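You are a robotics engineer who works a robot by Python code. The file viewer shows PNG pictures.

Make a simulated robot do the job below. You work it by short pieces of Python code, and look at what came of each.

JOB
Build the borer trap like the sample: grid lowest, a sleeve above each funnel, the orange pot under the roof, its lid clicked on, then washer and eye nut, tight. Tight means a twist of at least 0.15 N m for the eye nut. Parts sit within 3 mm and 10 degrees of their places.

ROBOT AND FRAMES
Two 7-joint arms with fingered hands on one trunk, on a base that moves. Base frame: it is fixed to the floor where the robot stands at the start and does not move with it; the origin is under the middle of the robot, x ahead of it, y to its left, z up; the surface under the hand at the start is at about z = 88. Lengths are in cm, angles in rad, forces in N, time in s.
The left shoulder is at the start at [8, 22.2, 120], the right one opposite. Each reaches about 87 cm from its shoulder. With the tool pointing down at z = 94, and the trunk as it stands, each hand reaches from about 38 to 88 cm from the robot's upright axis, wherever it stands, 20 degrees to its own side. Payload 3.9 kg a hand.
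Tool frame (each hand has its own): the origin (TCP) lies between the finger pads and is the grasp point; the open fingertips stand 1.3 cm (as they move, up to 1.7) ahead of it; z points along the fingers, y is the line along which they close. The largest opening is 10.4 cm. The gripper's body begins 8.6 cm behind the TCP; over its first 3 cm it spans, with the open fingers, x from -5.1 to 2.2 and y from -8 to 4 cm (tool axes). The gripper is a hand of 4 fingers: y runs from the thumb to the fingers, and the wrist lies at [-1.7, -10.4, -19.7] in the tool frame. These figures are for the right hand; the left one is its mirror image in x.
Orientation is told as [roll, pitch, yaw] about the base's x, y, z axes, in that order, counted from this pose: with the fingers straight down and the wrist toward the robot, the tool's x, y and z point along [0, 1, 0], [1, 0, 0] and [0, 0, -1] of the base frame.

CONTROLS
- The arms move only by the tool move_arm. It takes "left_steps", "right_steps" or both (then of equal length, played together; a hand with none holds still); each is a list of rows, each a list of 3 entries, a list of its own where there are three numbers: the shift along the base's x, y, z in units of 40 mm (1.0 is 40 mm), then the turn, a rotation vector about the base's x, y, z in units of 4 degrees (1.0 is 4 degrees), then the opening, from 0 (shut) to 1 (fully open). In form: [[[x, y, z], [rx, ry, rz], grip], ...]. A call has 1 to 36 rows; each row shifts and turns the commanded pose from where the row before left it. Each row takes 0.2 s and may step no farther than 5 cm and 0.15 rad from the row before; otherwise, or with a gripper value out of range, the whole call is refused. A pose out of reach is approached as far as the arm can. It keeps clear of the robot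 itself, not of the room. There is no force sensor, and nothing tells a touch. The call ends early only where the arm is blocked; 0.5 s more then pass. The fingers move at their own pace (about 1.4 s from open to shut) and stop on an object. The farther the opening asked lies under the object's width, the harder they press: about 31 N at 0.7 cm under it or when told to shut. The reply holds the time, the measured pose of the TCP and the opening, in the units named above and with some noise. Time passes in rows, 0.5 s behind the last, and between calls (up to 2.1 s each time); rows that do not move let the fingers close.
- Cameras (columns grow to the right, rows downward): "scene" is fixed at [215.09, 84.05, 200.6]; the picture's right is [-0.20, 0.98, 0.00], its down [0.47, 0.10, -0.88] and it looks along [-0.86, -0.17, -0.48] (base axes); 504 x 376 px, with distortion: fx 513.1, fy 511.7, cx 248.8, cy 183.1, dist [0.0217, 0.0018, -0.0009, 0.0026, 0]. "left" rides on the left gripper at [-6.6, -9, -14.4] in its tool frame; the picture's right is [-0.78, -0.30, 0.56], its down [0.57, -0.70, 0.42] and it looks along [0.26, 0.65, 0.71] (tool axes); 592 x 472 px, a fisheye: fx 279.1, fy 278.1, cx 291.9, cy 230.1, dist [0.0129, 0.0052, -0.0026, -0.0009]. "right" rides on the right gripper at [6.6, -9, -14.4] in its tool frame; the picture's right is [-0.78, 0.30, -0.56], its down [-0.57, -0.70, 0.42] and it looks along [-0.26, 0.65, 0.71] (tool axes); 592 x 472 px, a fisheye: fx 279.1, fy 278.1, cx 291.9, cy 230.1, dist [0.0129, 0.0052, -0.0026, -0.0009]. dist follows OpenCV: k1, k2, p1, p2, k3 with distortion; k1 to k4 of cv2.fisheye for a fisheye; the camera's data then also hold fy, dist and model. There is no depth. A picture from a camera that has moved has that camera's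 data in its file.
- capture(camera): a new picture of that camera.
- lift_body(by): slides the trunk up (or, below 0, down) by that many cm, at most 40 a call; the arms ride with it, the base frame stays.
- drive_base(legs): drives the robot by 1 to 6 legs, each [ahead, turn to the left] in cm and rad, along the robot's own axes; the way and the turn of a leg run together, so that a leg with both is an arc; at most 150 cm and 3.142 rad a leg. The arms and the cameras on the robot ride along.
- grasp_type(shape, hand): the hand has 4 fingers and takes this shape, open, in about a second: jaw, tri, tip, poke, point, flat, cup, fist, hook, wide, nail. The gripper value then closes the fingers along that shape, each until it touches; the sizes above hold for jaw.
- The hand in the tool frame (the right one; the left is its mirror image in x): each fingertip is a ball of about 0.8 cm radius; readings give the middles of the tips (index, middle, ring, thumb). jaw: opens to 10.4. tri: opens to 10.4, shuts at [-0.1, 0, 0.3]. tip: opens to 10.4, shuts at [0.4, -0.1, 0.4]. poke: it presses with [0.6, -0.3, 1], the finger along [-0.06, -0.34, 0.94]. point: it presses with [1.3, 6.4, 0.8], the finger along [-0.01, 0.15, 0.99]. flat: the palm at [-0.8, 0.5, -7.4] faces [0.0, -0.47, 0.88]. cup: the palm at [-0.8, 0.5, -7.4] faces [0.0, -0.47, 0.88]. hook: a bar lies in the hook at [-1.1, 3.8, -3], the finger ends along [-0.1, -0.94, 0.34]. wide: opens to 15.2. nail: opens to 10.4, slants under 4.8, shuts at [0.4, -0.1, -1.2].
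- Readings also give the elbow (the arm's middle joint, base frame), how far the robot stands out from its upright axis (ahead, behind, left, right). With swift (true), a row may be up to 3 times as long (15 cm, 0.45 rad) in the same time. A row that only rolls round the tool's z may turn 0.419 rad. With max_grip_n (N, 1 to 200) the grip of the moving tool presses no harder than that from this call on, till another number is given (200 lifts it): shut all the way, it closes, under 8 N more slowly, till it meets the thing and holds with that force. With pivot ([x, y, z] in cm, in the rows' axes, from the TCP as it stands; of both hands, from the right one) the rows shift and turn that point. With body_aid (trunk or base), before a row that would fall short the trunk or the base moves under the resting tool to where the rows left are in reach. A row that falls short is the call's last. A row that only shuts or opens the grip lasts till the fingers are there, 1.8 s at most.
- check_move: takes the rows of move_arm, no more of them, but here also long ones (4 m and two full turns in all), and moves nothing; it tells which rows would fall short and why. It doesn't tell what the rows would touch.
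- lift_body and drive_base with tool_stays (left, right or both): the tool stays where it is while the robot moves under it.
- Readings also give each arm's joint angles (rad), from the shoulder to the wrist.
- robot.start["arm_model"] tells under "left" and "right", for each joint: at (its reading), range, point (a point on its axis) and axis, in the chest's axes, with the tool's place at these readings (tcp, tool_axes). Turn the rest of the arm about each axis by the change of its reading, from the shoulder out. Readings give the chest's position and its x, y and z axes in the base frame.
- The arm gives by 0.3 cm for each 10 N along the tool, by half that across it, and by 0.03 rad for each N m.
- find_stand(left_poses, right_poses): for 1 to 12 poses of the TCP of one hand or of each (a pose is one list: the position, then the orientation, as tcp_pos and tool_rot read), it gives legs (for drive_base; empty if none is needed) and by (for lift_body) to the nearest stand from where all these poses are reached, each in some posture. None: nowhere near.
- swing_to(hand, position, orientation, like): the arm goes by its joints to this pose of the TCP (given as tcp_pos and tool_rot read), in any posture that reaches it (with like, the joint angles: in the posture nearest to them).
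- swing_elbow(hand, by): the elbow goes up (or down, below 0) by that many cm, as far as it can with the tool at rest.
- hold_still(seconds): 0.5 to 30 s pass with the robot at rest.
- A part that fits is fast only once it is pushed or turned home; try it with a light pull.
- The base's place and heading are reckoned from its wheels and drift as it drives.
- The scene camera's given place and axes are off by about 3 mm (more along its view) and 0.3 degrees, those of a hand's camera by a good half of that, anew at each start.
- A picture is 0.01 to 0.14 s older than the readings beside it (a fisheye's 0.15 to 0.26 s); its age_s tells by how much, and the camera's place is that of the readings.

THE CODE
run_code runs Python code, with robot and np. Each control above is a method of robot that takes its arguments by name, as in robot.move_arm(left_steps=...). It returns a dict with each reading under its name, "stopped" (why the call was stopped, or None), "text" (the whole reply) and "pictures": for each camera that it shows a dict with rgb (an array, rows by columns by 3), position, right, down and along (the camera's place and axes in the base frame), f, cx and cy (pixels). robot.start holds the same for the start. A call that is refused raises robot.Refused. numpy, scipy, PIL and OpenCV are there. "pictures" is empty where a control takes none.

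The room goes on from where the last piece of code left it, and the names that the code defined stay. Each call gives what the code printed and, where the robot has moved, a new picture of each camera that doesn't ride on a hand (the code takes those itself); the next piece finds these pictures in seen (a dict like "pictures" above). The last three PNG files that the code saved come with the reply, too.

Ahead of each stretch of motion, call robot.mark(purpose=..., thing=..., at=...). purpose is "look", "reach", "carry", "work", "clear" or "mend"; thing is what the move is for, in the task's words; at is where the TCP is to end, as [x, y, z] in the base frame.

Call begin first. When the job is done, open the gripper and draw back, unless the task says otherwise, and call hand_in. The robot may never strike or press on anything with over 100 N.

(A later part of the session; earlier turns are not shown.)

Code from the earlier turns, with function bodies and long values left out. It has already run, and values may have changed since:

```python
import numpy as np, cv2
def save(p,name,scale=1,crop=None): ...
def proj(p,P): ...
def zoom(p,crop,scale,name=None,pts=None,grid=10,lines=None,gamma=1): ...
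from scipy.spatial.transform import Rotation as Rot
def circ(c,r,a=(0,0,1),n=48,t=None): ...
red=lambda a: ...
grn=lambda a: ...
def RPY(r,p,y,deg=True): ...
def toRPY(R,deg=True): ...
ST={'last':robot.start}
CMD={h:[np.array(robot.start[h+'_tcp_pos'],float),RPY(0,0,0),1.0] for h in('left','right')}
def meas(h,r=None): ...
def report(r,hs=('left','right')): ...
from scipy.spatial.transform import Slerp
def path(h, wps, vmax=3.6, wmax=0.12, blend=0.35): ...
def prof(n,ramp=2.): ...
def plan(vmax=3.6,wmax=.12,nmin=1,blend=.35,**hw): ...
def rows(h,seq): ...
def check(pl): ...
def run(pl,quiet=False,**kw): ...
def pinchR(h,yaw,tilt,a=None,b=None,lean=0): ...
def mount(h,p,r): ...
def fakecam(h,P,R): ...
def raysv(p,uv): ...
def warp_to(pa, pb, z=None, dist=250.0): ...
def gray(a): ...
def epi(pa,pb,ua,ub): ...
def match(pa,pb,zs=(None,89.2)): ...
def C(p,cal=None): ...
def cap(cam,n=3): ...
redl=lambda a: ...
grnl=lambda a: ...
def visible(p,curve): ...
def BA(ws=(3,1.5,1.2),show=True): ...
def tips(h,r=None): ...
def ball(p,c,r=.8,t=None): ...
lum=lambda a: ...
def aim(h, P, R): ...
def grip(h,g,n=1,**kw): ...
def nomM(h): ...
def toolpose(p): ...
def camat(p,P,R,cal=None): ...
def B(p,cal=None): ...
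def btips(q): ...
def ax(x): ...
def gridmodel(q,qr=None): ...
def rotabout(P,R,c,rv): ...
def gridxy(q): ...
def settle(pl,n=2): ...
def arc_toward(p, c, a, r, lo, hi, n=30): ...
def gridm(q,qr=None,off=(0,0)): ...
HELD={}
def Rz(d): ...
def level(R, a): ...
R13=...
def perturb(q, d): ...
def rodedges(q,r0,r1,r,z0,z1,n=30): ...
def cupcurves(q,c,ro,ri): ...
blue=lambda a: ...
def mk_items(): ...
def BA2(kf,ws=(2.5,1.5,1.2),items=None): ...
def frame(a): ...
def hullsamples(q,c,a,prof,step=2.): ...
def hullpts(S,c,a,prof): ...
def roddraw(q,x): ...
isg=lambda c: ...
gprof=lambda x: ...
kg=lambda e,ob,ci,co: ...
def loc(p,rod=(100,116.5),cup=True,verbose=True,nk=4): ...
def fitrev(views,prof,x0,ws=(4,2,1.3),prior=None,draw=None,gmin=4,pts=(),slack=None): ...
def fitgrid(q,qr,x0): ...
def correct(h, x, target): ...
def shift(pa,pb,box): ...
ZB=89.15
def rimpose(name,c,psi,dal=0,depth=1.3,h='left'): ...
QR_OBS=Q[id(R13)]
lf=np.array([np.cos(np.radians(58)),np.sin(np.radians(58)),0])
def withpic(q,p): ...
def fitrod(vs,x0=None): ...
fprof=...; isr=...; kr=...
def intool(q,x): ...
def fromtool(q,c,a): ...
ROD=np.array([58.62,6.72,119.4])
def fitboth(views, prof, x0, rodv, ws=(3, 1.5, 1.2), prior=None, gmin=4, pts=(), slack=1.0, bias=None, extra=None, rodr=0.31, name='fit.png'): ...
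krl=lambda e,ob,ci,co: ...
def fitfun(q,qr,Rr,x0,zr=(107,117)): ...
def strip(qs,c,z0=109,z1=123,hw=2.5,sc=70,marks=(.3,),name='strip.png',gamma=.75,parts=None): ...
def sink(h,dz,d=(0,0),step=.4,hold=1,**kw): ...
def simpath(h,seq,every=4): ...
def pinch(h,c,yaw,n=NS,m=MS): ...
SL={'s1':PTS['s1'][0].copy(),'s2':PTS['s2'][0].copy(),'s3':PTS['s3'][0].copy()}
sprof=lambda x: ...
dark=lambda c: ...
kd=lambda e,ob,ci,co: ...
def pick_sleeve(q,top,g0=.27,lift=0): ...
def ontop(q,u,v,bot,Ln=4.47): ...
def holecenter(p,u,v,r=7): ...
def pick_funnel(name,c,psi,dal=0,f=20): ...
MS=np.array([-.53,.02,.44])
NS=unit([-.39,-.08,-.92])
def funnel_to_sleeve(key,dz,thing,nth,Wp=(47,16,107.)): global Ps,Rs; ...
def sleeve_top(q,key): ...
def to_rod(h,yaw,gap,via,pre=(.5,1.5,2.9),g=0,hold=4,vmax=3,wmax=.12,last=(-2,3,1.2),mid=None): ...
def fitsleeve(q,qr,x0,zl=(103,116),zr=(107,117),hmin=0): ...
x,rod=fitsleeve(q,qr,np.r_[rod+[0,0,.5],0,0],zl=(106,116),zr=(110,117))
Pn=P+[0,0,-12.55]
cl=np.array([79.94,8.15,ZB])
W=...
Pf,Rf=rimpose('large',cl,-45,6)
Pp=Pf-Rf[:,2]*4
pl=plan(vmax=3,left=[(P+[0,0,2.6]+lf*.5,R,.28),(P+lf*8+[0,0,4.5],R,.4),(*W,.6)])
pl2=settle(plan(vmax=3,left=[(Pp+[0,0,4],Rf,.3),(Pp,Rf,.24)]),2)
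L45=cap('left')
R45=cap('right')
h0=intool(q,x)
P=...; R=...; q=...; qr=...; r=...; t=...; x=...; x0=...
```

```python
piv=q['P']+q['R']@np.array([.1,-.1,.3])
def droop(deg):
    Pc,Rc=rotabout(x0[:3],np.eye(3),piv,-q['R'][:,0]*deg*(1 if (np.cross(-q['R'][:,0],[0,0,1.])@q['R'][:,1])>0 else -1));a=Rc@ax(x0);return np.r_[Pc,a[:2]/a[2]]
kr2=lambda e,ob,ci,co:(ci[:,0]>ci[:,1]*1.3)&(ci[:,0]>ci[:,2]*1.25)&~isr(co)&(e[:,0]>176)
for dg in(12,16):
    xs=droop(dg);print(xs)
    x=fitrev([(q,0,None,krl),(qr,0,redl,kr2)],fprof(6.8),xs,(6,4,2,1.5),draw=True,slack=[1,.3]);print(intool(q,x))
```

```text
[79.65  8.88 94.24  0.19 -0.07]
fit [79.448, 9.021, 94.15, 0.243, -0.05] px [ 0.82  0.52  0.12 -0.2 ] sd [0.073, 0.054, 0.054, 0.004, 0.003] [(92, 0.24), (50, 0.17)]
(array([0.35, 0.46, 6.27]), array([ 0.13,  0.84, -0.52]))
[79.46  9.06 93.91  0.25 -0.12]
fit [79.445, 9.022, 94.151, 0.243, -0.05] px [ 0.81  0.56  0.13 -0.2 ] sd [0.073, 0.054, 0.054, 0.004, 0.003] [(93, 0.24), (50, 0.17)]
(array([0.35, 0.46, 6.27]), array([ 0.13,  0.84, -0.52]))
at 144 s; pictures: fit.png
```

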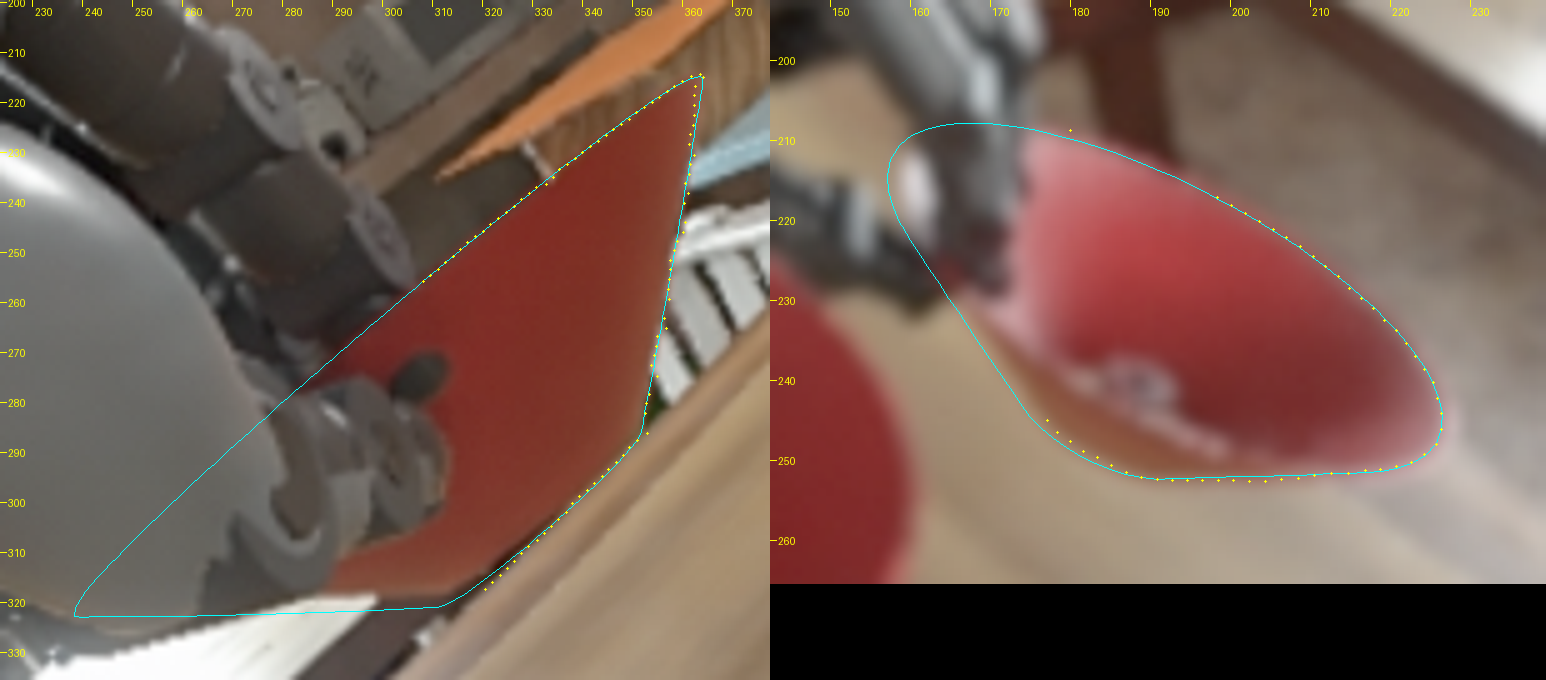

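```python
x=fitrev([(q,0,redl,lambda e,ob,ci,co:(ci[:,0]>ci[:,1]*1.5)&krl(e,ob,ci,co)),(qr,0,redl,kr2)],fprof(6.8),x,(4,2,1.5),draw=True,slack=[1,.3]);print(intool(q,x))
HELD['left']=intool(q,x);c,a=HELD['left']
for yaw in(-17,):
    R=level(Rz(yaw)@meas('left')[1],a);P=ROD+[0,0,2.3]-R@c;print(P,toRPY(R))
    Rm=Slerp([0,1],Rot.from_matrix([CMD['left'][1],R]))(.8).as_matrix()
    pl=settle(plan(vmax=3,wmax=.06,blend=.5,left=[([72,17,119],Rm,0),(P+[5,3,1.8],R,0),(P,R,0)]),4)
    simpath('left',pl['left']+[(P-[0,0,k],R,0) for k in range(1,15)],4)
r=check(pl)
```

```text
fit [79.519, 9.026, 94.128, 0.234, -0.053] px [ 0.64 -0.69 -0.11 -0.1 ] sd [0.075, 0.054, 0.055, 0.004, 0.002] [(95, 0.17), (52, 0.22)]
(array([0.41, 0.48, 6.32]), array([ 0.12,  0.84, -0.53]))
[ 55.24  11.2  124.58] [ 13.26 -57.14 -72.1 ]
0 [ 0.68  0.7  -0.45  1.41  1.76 -0.47 -0.85] 0.0 1.1 elb [ 28.  37. 105.] wr [ 62.  29. 105.]
4 [ 0.71  0.79 -0.28  1.49  1.91 -0.67 -0.91] 0.0 0.95 elb [ 27.  40. 107.] wr [ 61.  33. 114.]
8 [ 0.74  0.87 -0.13  1.56  2.04 -0.82 -0.89] 0.0 0.83 elb [ 27.  42. 109.] wr [ 59.  36. 123.]
12 [ 0.57  1.04 -0.01  1.96  2.05 -0.71 -0.66] 0.0 0.55 elb [ 22.  46. 110.] wr [ 51.  34. 128.]
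16 [ 0.43  1.13  0.01  2.18  2.02 -0.55 -0.56] 0.0 0.33 elb [ 19.  48. 111.] wr [ 46.  31. 126.]
20 [ 0.41  1.14  0.01  2.19  2.04 -0.54 -0.59] 0.0 0.33 elb [ 18.  48. 110.] wr [ 46.  31. 125.]
24 [ 0.33  1.09 -0.01  2.19  2.06 -0.53 -0.71] 0.0 0.32 elb [ 17.  47. 108.] wr [ 46.  31. 121.]
28 [ 0.26  1.04 -0.03  2.18  2.09 -0.53 -0.83] 0.0 0.33 elb [ 16.  47. 107.] wr [ 46.  31. 117.]
32 [ 0.2   0.98 -0.05  2.16  2.11 -0.55 -0.96] 0.0 0.35 elb [ 15.  46. 105.] wr [ 46.  31. 113.]
33 [ 0.19  0.98 -0.06  2.15  2.13 -0.55 -1.  ] 0.0 0.36 elb [ 15.  46. 104.] wr [ 46.  31. 112.]
rows 20 every row is in reach
left fingertips at the last pose, as now bent (base frame): [[54.9, 10.3, 124.7], [56.4, 11.3, 124.7], [54.7, 17.5, 127.7], [55.2, 11.4, 123.8]]
at 144 s; pictures: scene, fit.png
```

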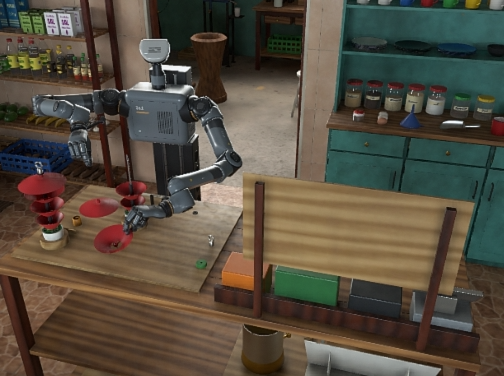

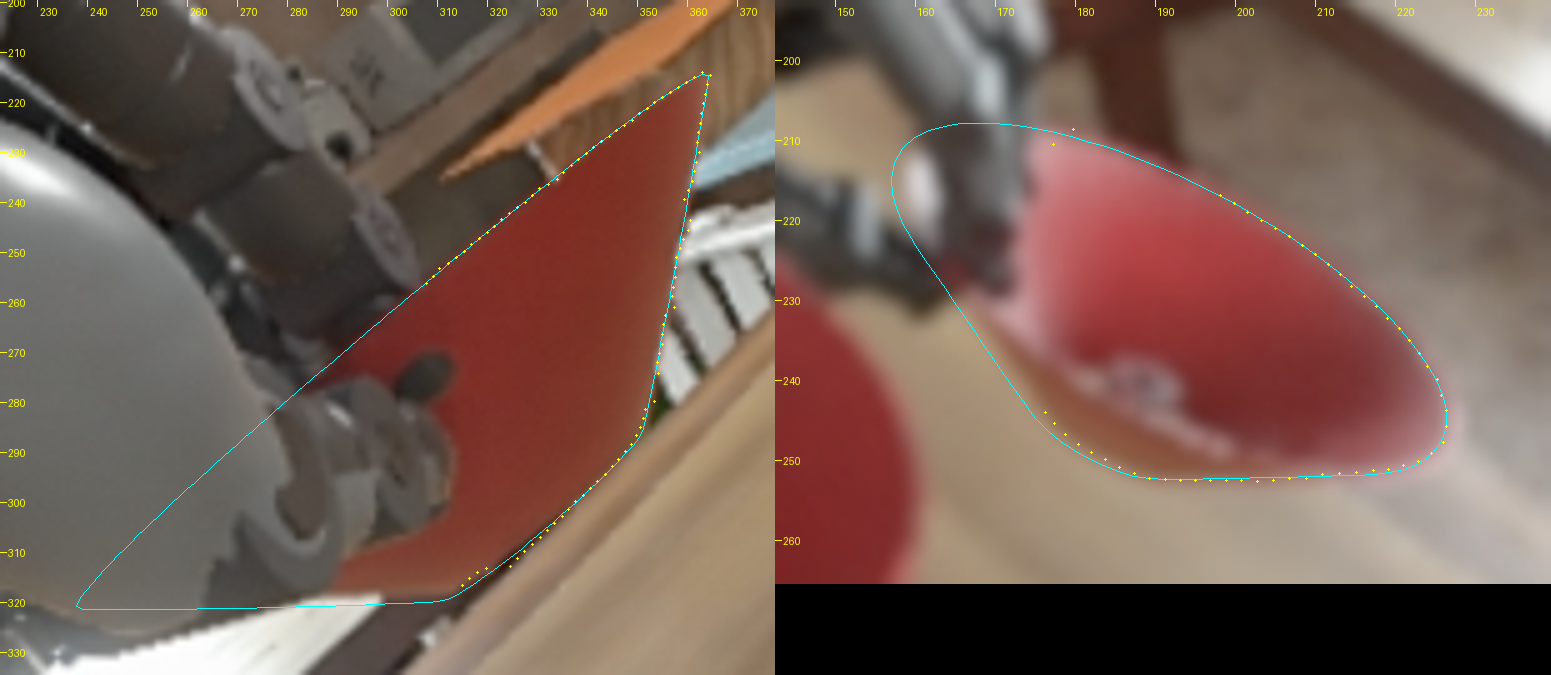

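```python
r=run(pl);print(r['left_fingertips'])
L47=cap('left',4);R47=cap('right',4);q=B(L47);qr=withpic(QR_OBS,R47)
print([shift(R13,R47,bx).round(2).tolist() for bx in((70,352,150,375),(300,50,430,150),(240,385,280,425))])
x=fitrev([(qr,0,redl,kr)],fprof(6.8),fromtool(q,c,a),(10,6,3,1.5),slack=[.1])
x,rod=fitfun(q,qr,6.8,x,zr=(110,117));strip([q,qr],rod,hw=3,marks=(.3,2.2));print(intool(q,x))
```

```text
left t 147.7 pos [ 55.4   11.31 124.4 ] rpy [ 13.12 -57.01 -72.25] w 0.0 err [ 0.16  0.11 -0.18] [ 0.1   0.11 -0.27] q [ 0.45  1.13  0.01  2.17  2.02 -0.56 -0.55]
[[-0.72, 0.77, 0.38], [1.05, 0.34, 0.41], [3.06, -0.38, -6.35], [-0.02, -0.63, 0.16]]
[[0.06, -0.03], [0.0, 0.05], [0.04, -0.02]]
fit [58.77, 6.475, 121.504, 0.003, -0.012] px [-0.  0.] sd [0.044, 0.046, 0.017, 0.002, 0.002] [(172, 0.15)]
part [58.697, 6.459, 121.487, 0.006, -0.01, 2.196, 6.815, 3.59] px [ 0.57  0.47  0.47 -0.09] bias [ 0.1  -0.11] rod [58.687, 6.757, 0.003, 0.004, -0.023, -0.061] [(97, 0.11), (171, 0.14), (26, 0.2), (29, 0.15), (27, 0.15), (29, 0.26)]
OFFSET [ 0.01 -0.3   2.09] sd [0.03 0.03] tilt deg [ 0.32 -0.58]
(array([0.27, 0.7 , 6.57]), array([ 0.12,  0.85, -0.52]))
at 148 s; pictures: scene, fit.png, strip.png
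```

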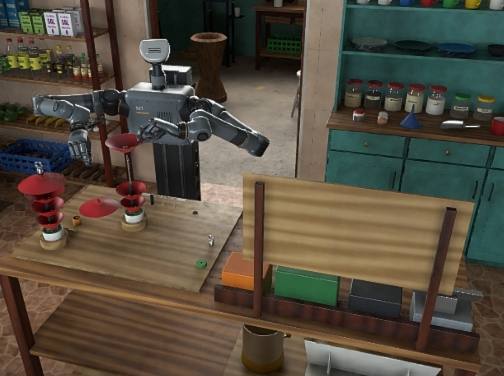

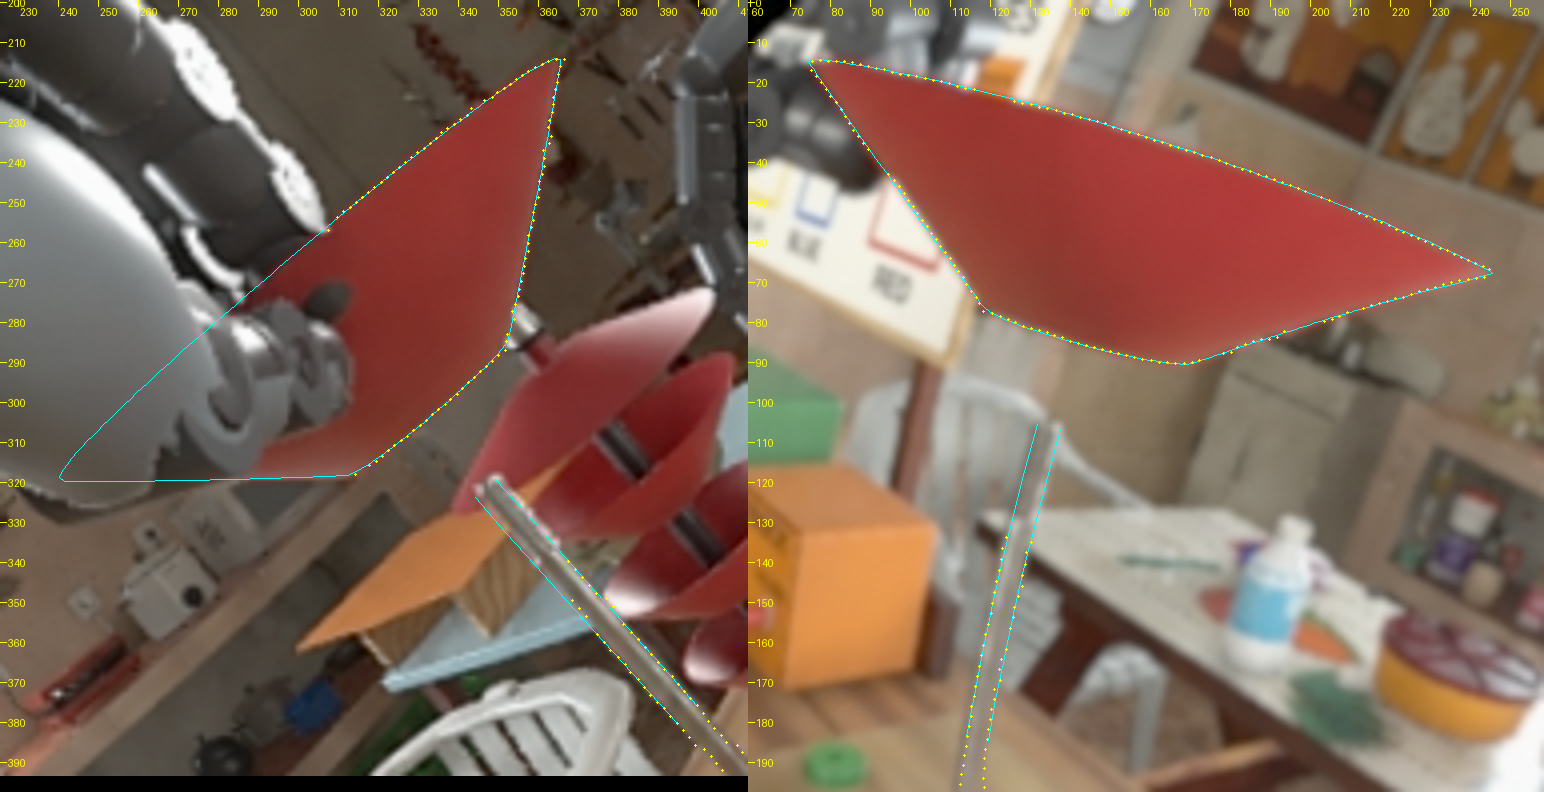

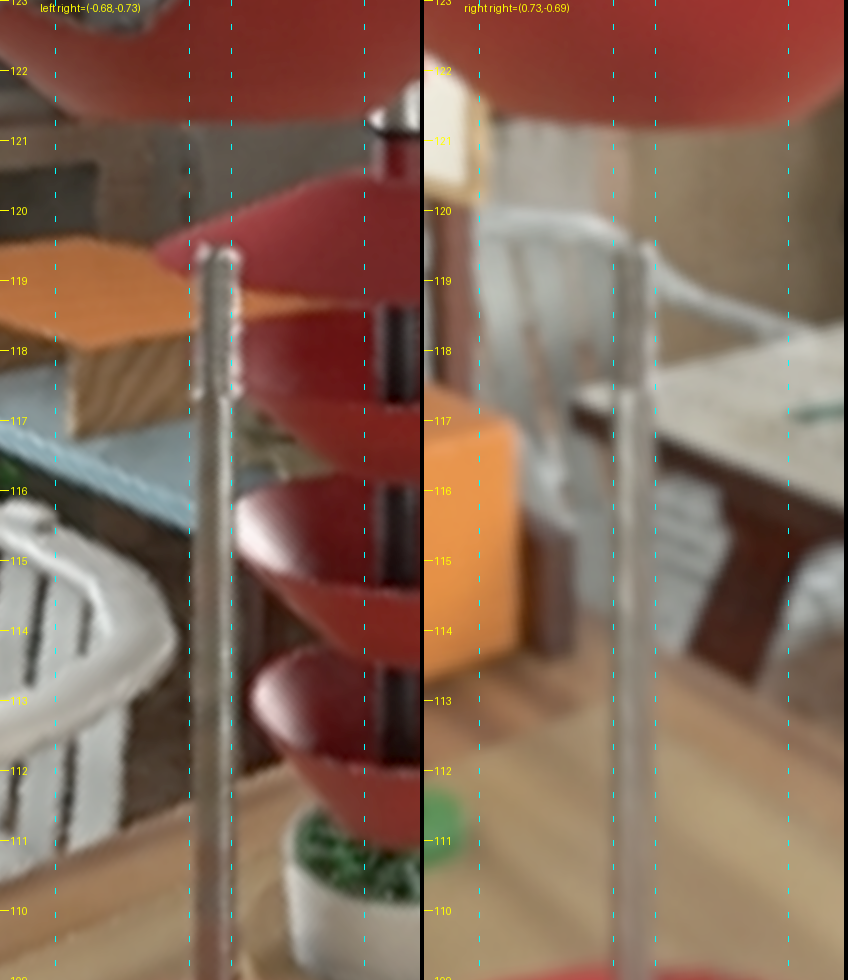

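```python
rod=np.array([58.6,6.71,119.4]);ROD[:2]=rod[:2]
P,R,_=CMD['left'];P=P+(rod+[0,0,.65]-x[:3])
r=run(settle(plan(vmax=.5,left=[(P,R,0)]),2))
L48=cap('left',4);R48=cap('right',4);q=B(L48);qr=withpic(QR_OBS,R48)
x,rod=fitfun(q,qr,6.8,np.r_[rod+[0,0,.65],0,0],zr=(110,117))
strip([q,qr],x[:3],hw=3,marks=(.3,2.2),z0=112,sc=90)
```

```text
left t 149.2 pos [ 55.12  11.66 122.82] rpy [ 13.24 -57.01 -72.19] w 0.0 err [-0.02  0.2  -0.33] [ 0.12  0.05 -0.12] q [ 0.4   1.11  0.03  2.19  2.02 -0.57 -0.59]
part [58.515, 6.697, 119.971, 0.008, -0.01, 2.188, 6.819, 3.589] px [ 0.41  0.74  0.41 -0.16] bias [ 0.09 -0.35] rod [58.692, 6.759, 0.002, 0.002, -0.021, -0.058] [(95, 0.09), (153, 0.13), (28, 0.13), (29, 0.19), (22, 0.16), (28, 0.29)]
OFFSET [-0.18 -0.06  0.57] sd [0.03 0.02] tilt deg [ 0.45 -0.56]
at 149 s; pictures: scene, fit.png, strip.png
```

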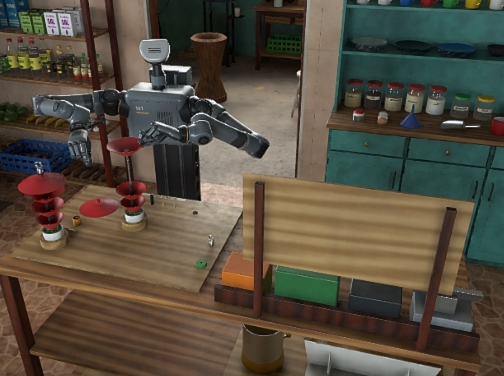

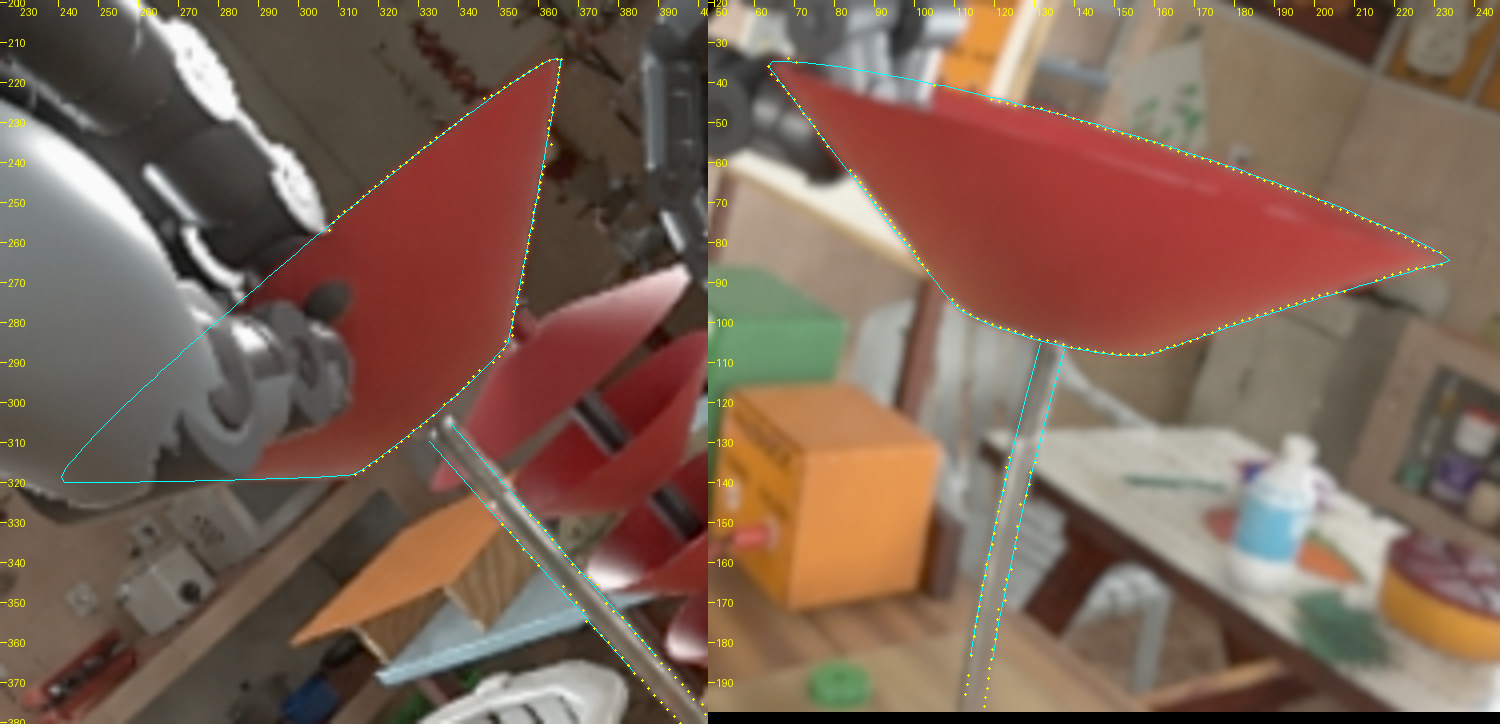

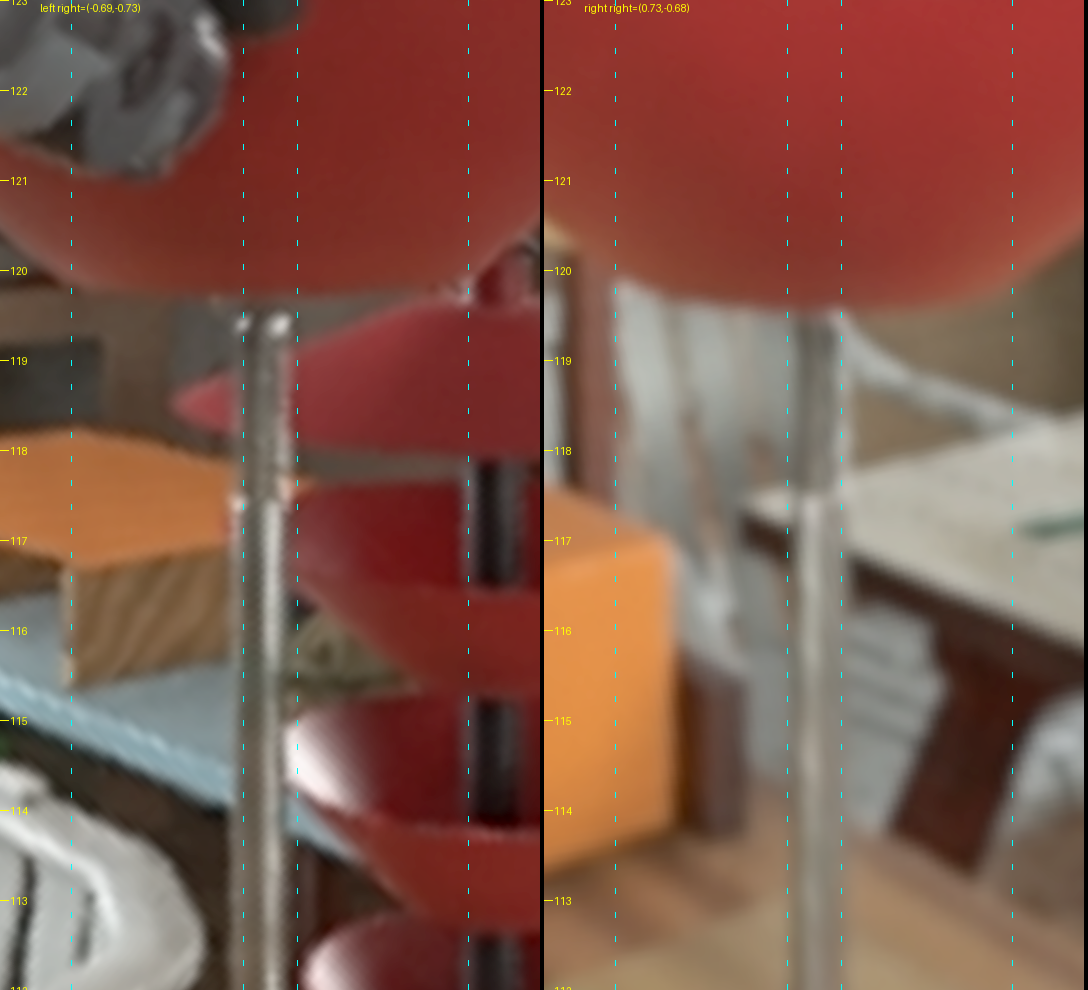

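```python
P,R,_=CMD['left'];r=run({'left':[(P+[.1,.03,0],R,0)]*2})
L49=cap('left',4);R49=cap('right',4);q=B(L49);qr=withpic(QR_OBS,R49)
x,rod=fitfun(q,qr,6.8,x,zr=(110,117));off=x[:2]-rod[:2]+[.085,.04];print(off)
strip([q,qr],x[:3],hw=3,marks=(.3,2.2),z0=112,sc=90)
if np.linalg.norm(off)<.1:
    r=sink('left',2.8,-off*.6)
    L50=cap('left',4);R50=cap('right',4);q=B(L50);qr=withpic(QR_OBS,R50)
    x,rod=fitfun(q,qr,6.8,np.r_[x[:3]-[0,0,2.8],x[3:5]],zr=(110,115))
```

```text
left t 149.7 pos [ 55.23  11.56 122.95] rpy [ 13.24 -57.12 -72.25] w 0.0 err [-0.01  0.07 -0.2 ] [ 0.01  0.02 -0.17] q [ 0.41  1.11  0.03  2.18  2.02 -0.57 -0.59]
part [58.58, 6.747, 120.079, 0.006, -0.009, 2.192, 6.821, 3.585] px [0.21 0.51 0.51 0.2 ] bias [ 0.1  -0.29] rod [58.709, 6.799, 0.002, 0.001, -0.021, -0.06] [(95, 0.13), (153, 0.14), (28, 0.13), (29, 0.27), (22, 0.14), (28, 0.26)]
OFFSET [-0.13 -0.05  0.68] sd [0.03 0.02] tilt deg [ 0.36 -0.53]
[-0.04 -0.01]
left t 151.5 pos [ 55.15  11.44 120.03] rpy [ 13.24 -57.12 -72.25] w 0.0 err [-0.12 -0.05 -0.32] [ 0.01  0.02 -0.17] q [ 0.34  1.07  0.02  2.19  2.03 -0.57 -0.67]
part [58.551, 6.644, 117.186, 0.009, -0.006, 2.193, 6.807, 3.591] px [ 1.15  1.04 -0.46 -0.59] bias [-0.05 -0.38] rod [58.638, 6.719, 0.003, 0.001, -0.022, 0.011] [(94, 0.08), (144, 0.16), (20, 0.12), (28, 0.17), (22, 0.05), (29, 0.19)]
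OFFSET [-0.09 -0.07 -2.21] sd [0.03 0.03] tilt deg [ 0.53 -0.36]
at 152 s; pictures: scene, strip.png, fit.png
```

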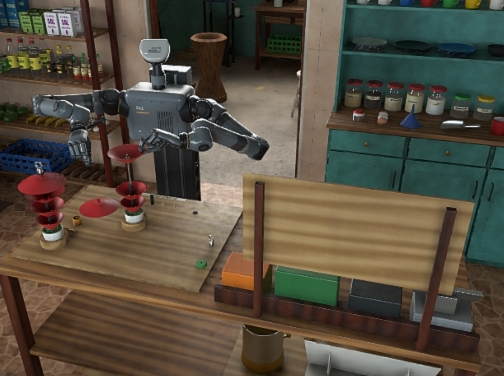

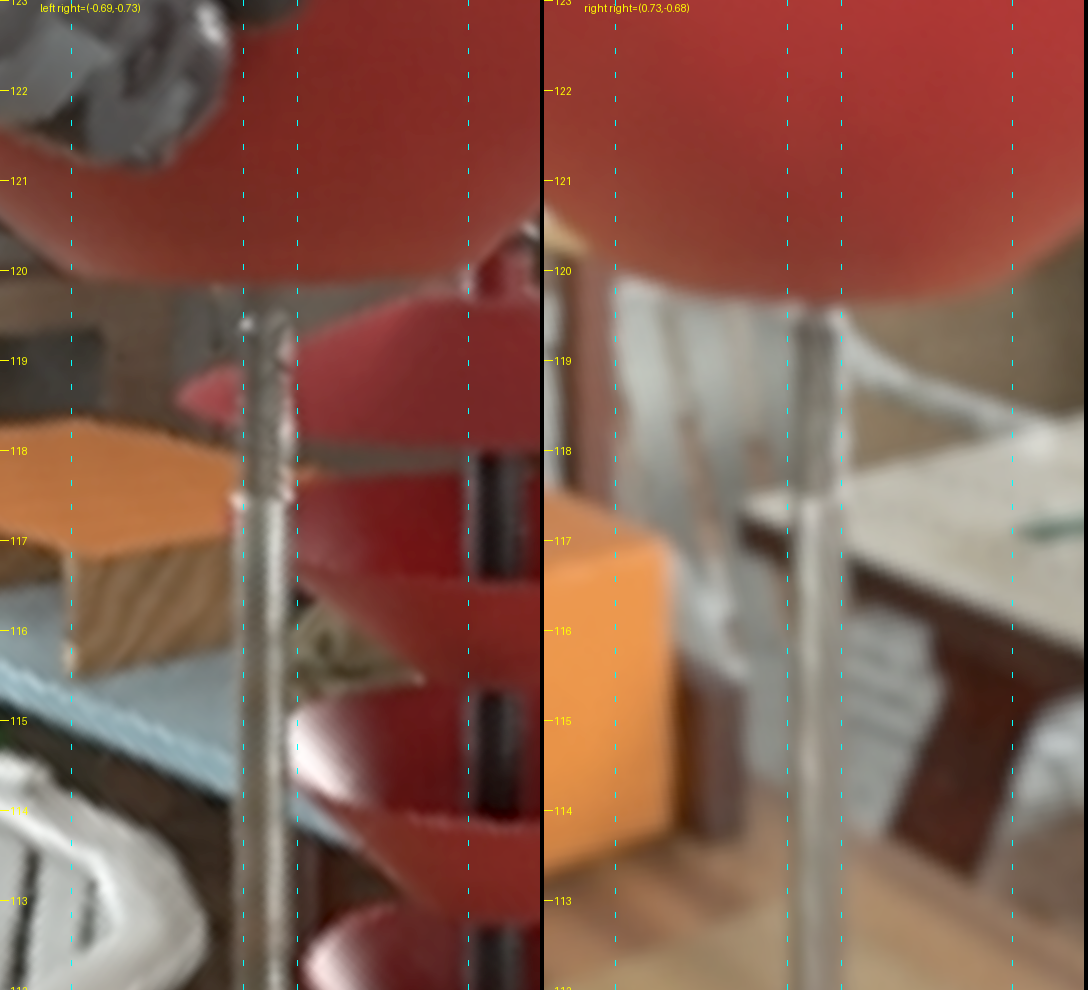

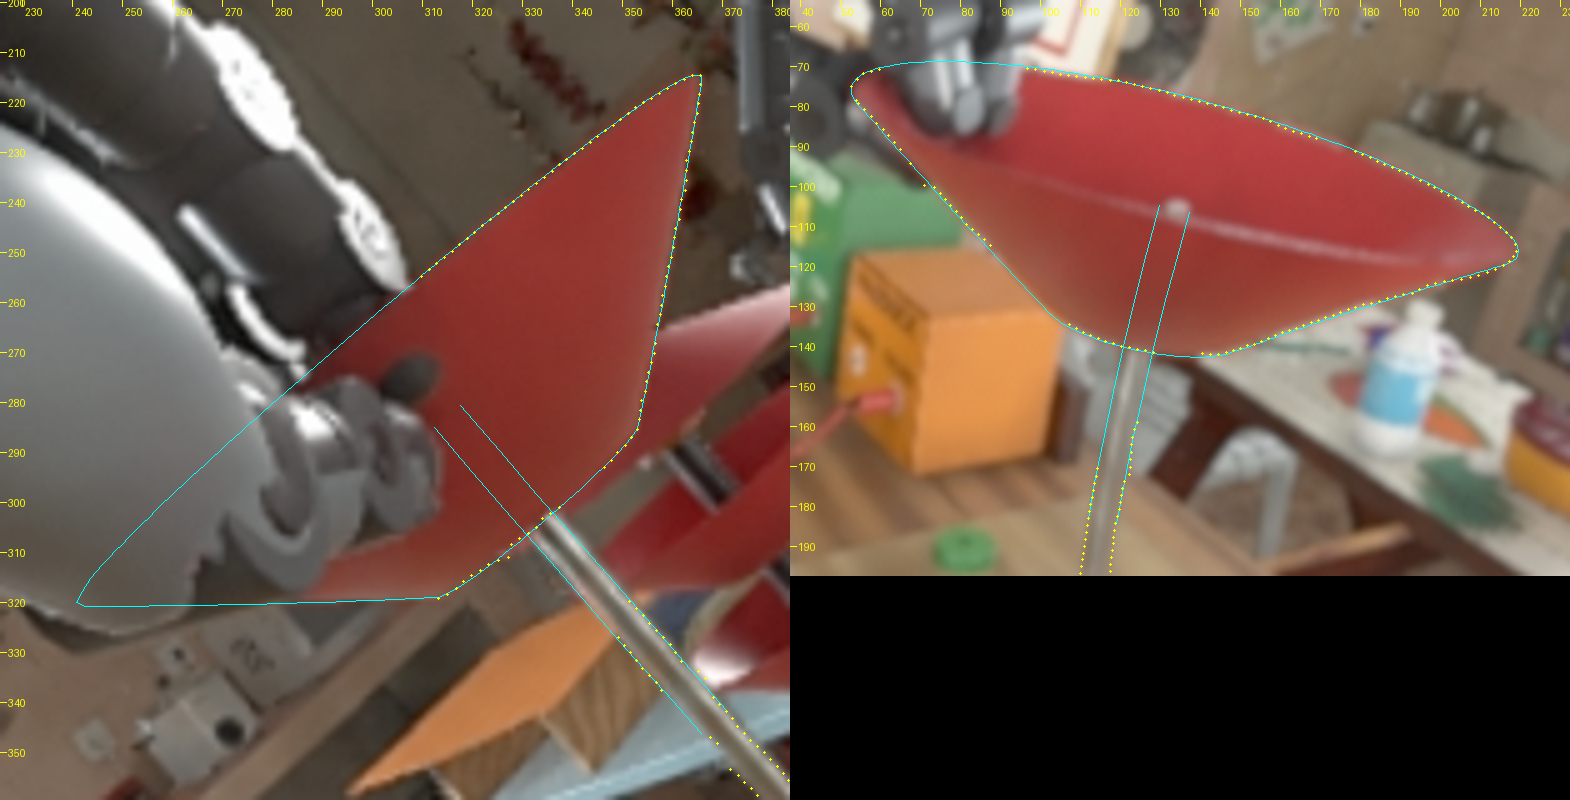

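```python
P,R,_=CMD['left'];Pn=P+[.03,.0,-9.4]
robot.mark(purpose='carry',thing='large funnel',at=list(Pn))
pl=settle(plan(vmax=1.3,left=[(Pn,R,0)]),1);r=check(pl)
if 'every row' in r['text']:
    r=run(pl)
    L51=cap('left',3);R51=cap('right',3);q=B(L51);qr=withpic(QR_OBS,R51)
    x=fitrev([(q,0,None,krl),(qr,0,redl,kr)],fprof(6.8),np.r_[rod[:2],107.8,0,0],(5,3,1.5),draw=True,slack=[1.5,.3]);print(x[:3]-rod)
OBS_L=(np.array([57.5,22.5,116.]),RPY(-12,-27,-18))
p=fakecam('left',*OBS_L);print(p['position'],proj(p,[ROD,ROD+[0,0,8],ROD-[0,0,24]]).round(0).tolist())
Ps,Rs=pinch('right',np.r_[SL['s3'][:2],92.38],35,NS,MS);print(Ps,toRPY(Rs))
P,R,_=CMD['left']
plL=plan(vmax=3,left=[(P-R[:,2]*4.5,R,.2),(*OBS_L,.3)]);simpath('left',plL['left'])
plR=plan(vmax=3,right=[([47,-3,108],Rs,.3),(Ps+[0,0,3.1],Rs,.3)]);simpath('right',plR['right']+[(Ps,Rs,0)])
P2,R2_=pinch('right',ROD+[0,0,4.5],40,NS,MS);simpath('right',[(P2,R2_,0),(P2-[0,0,11],R2_,0)],1)
```

```text
rows 11 every row is in reach
left fingertips at the last pose, as now bent (base frame): [[54.9, 10.6, 111.1], [56.4, 11.6, 111.0], [54.8, 17.7, 114.2], [55.2, 11.7, 110.1]]
left t 153.8 pos [ 55.29  11.49 110.71] rpy [ 13.18 -57.12 -72.25] w 0.0 err [-0.01 -0.   -0.24] [ 0.    0.05 -0.22] q [ 0.18  0.91 -0.02  2.15  2.04 -0.62 -0.94]
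fit [58.786, 6.811, 107.881, 0.003, -0.003] px [ 3.13 -0.39 -0.2  -0.21] sd [0.026, 0.041, 0.035, 0.002, 0.002] [(97, 0.24), (65, 0.18)]
[  0.15   0.09 -11.52]
[ 42.12  23.89 125.58] [[423.0, 128.0], [383.0, 39.0], [469.0, 314.0]]
[42.97  7.1  92.58] [22.97  4.58 20.56]
0 [ 0.17  0.93 -0.    2.16  2.07 -0.61 -0.95] 0.0 0.35 elb [ 14.  45. 103.] wr [ 45.  32. 113.]
4 [ 0.04  1.43  0.09  2.27  2.13 -0.3  -0.55] 0.0 0.24 elb [ 11.  51. 116.] wr [ 42.  35. 119.]
8 [-0.05  2.28  0.11  2.22  2.45  0.02 -0.08] 0.0 0.29 elb [ 11.  44. 139.] wr [ 42.  34. 126.]
10 [-0.05  2.42  0.1   2.2   2.44  0.01  0.09] 0.0 0.15 elb [ 11.  41. 141.] wr [ 42.  33. 128.]
0 [ 0.99  1.38 -0.66  2.05 -2.01  0.85 -2.22] 0.0 0.46 elb [ 23. -47. 122.] wr [ 42. -19. 127.]
4 [ 1.02  1.24 -0.72  2.03 -1.71  1.07 -2.32] 0.0 0.48 elb [ 26. -46. 120.] wr [ 42. -16. 127.]
8 [ 1.02  1.04 -0.87  2.06 -1.87  1.09 -2.15] 0.0 0.45 elb [ 29. -42. 116.] wr [ 40. -10. 120.]
12 [ 0.99  0.85 -1.    2.04 -2.13  1.08 -2.  ] 0.0 0.47 elb [ 31. -38. 112.] wr [ 38.  -5. 114.]
13 [ 0.94  0.84 -1.04  2.02 -2.19  1.03 -2.01] 0.0 0.49 elb [ 31. -38. 111.] wr [ 38.  -5. 111.]
0 [ 1.53  0.67 -0.74  1.2  -1.61  1.43 -2.6 ] 0.0 0.4 elb [ 37. -30. 125.] wr [ 55.  -6. 142.]
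1 [ 1.32  0.71 -0.81  1.37 -1.68  1.26 -2.58] 0.0 0.42 elb [ 36. -32. 119.] wr [ 55.  -6. 131.]
at 154 s; pictures: scene, fit.png
```

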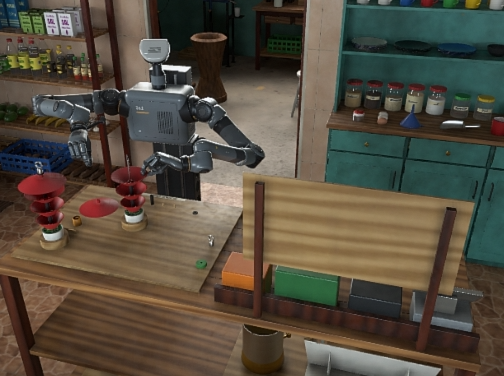

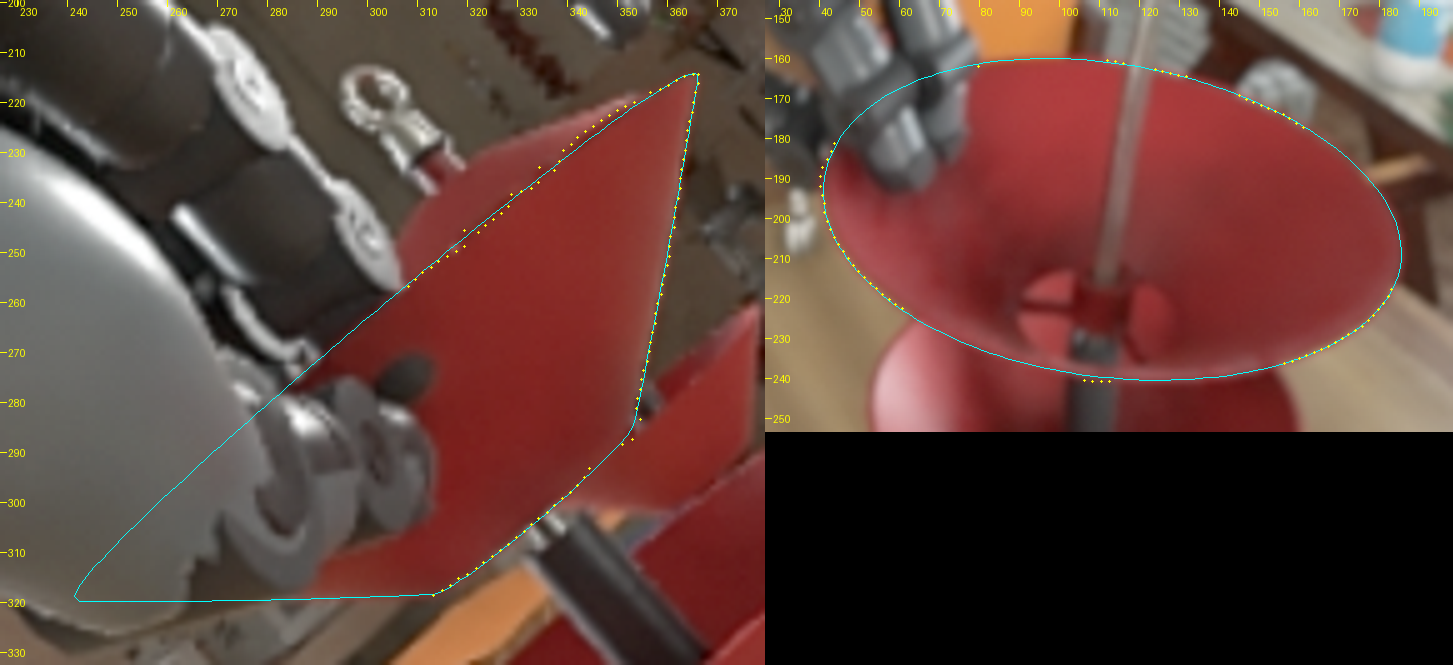

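```python
for OB,mid in(((np.array([56.5,23,114.5]),RPY(-12,-20,-25)),([54,21,115],RPY(-3,-30,-50))),((np.array([58,23,114.5]),RPY(-10,-18,-28)),([55,21,115],RPY(0,-28,-55)))):
    p=fakecam('left',*OB);print(p['position'],proj(p,[ROD,ROD+[0,0,6],ROD-[0,0,24]]).round(0).tolist())
    plL=plan(vmax=3,left=[(P-R[:,2]*4.5,R,.2),(*mid,.3),(*OB,.3)]);simpath('left',plL['left'],2)
```

```text
[ 42.56  25.71 125.85] [[393.0, 105.0], [366.0, 41.0], [441.0, 282.0]]
0 [ 0.17  0.93 -0.    2.16  2.07 -0.61 -0.95] 0.0 0.35 elb [ 14.  45. 103.] wr [ 45.  32. 113.]
2 [ 0.09  1.04  0.13  2.21  2.14 -0.64 -0.87] 0.0 0.31 elb [ 12.  47. 106.] wr [ 43.  35. 116.]
4 [ 0.11  1.33  0.14  2.21  2.12 -0.6  -0.6 ] 0.0 0.31 elb [ 12.  50. 114.] wr [ 43.  36. 121.]
6 [ 0.2   1.55  0.08  2.16  2.12 -0.65 -0.38] 0.0 0.35 elb [ 12.  51. 120.] wr [ 44.  37. 126.]
8 [ 0.27  1.72 -0.04  2.18  2.   -0.57 -0.06] 0.0 0.34 elb [ 12.  51. 125.] wr [ 44.  36. 128.]
10 [ 0.39  1.72 -0.18  2.2   1.73 -0.61  0.32] 0.0 0.32 elb [ 12.  50. 125.] wr [ 44.  35. 129.]
11 [ 0.41  1.71 -0.19  2.2   1.69 -0.63  0.37] 0.0 0.32 elb [ 13.  50. 125.] wr [ 44.  35. 129.]
[ 44.36  25.76 126.2 ] [[397.0, 97.0], [367.0, 31.0], [446.0, 275.0]]
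0 [ 0.17  0.93 -0.    2.16  2.07 -0.61 -0.95] 0.0 0.35 elb [ 14.  45. 103.] wr [ 45.  32. 113.]
2 [ 0.1   1.04  0.13  2.2   2.14 -0.65 -0.87] 0.0 0.31 elb [ 12.  47. 106.] wr [ 44.  35. 117.]
4 [ 0.17  1.32  0.1   2.17  2.11 -0.66 -0.62] 0.0 0.34 elb [ 13.  50. 113.] wr [ 44.  37. 122.]
6 [ 0.35  1.48 -0.02  2.1   2.05 -0.78 -0.4 ] 0.0 0.41 elb [ 14.  51. 119.] wr [ 46.  37. 127.]
8 [ 0.43  1.57 -0.14  2.12  1.89 -0.73 -0.07] 0.0 0.39 elb [ 14.  51. 122.] wr [ 46.  36. 128.]
10 [ 0.54  1.57 -0.26  2.12  1.69 -0.78  0.25] 0.0 0.39 elb [ 15.  50. 122.] wr [ 46.  35. 129.]
11 [ 0.55  1.57 -0.27  2.12  1.66 -0.79  0.3 ] 0.0 0.39 elb [ 16.  50. 122.] wr [ 46.  35. 129.]
at 154 s; pictures: none, as the robot has not moved
```

```python
OBS_L=OB;P,R,_=CMD['left'];P=P-[0,0,.28]
robot.mark(purpose='clear',thing='large funnel (left); right hand reaches for the third sleeve',at=list(OB[0]))
r=run({'left':[(P,R,0),(P,R,0),(P,R,.2)]},quiet=True)
pl=settle(plan(vmax=3,left=[(P-R[:,2]*4.5,R,.2),(*mid,.3),(*OB,.3)],right=[([47,-3,108],Rs,.3),(Ps+[0,0,3.1],Rs,.3)]),3)
r=check(pl)
if 'every row' in r['text']:
    robot.mark(purpose='reach',thing='third sleeve',at=list(Ps))
    r=run(pl);print(r['right_fingertips'])
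    L52=cap('left',4);R52=cap('right',4);save(L52,'l.png',2);q=B(R52);t=btips(q)
    zoom(q,(220,220,340,360),6,'a.png',gamma=.7,lines=[ball(q,t[0]),ball(q,t[3]),circ(np.r_[SL['s3'][:2],93.55],.69),circ(np.r_[SL['s3'][:2],89.1],.69)])
```

```text
rows 16 every row is in reach
left fingertips at the last pose, as now bent (base frame): [[59.1, 21.5, 114.6], [60.1, 23.1, 114.3], [57.9, 27.5, 118.7], [56.4, 23.8, 113.4]]
right fingertips at the last pose, as now bent (base frame): [[44.9, 8.9, 95.5], [43.9, 4.4, 99.6], [44.3, 2.4, 99.6], [40.3, 6.2, 95.7]]
left t 159.0 pos [ 58.04  23.02 114.24] rpy [ -9.85 -17.93 -28.13] w 2.98 err [ 0.04  0.02 -0.26] [ 0.15 -0.01 -0.09] q [ 0.57  1.57 -0.28  2.12  1.66 -0.8   0.3 ]
right t 159.0 pos [43.21  7.13 95.75] rpy [22.86  4.53 20.4 ] w 2.93 err [0.24 0.03 0.07] [-0.09 -0.09 -0.15] q [ 1.03  0.87 -1.02  2.04 -2.1   1.06 -1.99]
[[0.88, 2.15, 0.37], [-1.16, -0.29, -4.54], [-3.02, -0.67, -5.28], [-0.03, -2.52, 0.27]]
at 159 s; pictures: scene, l.png, a.png
```

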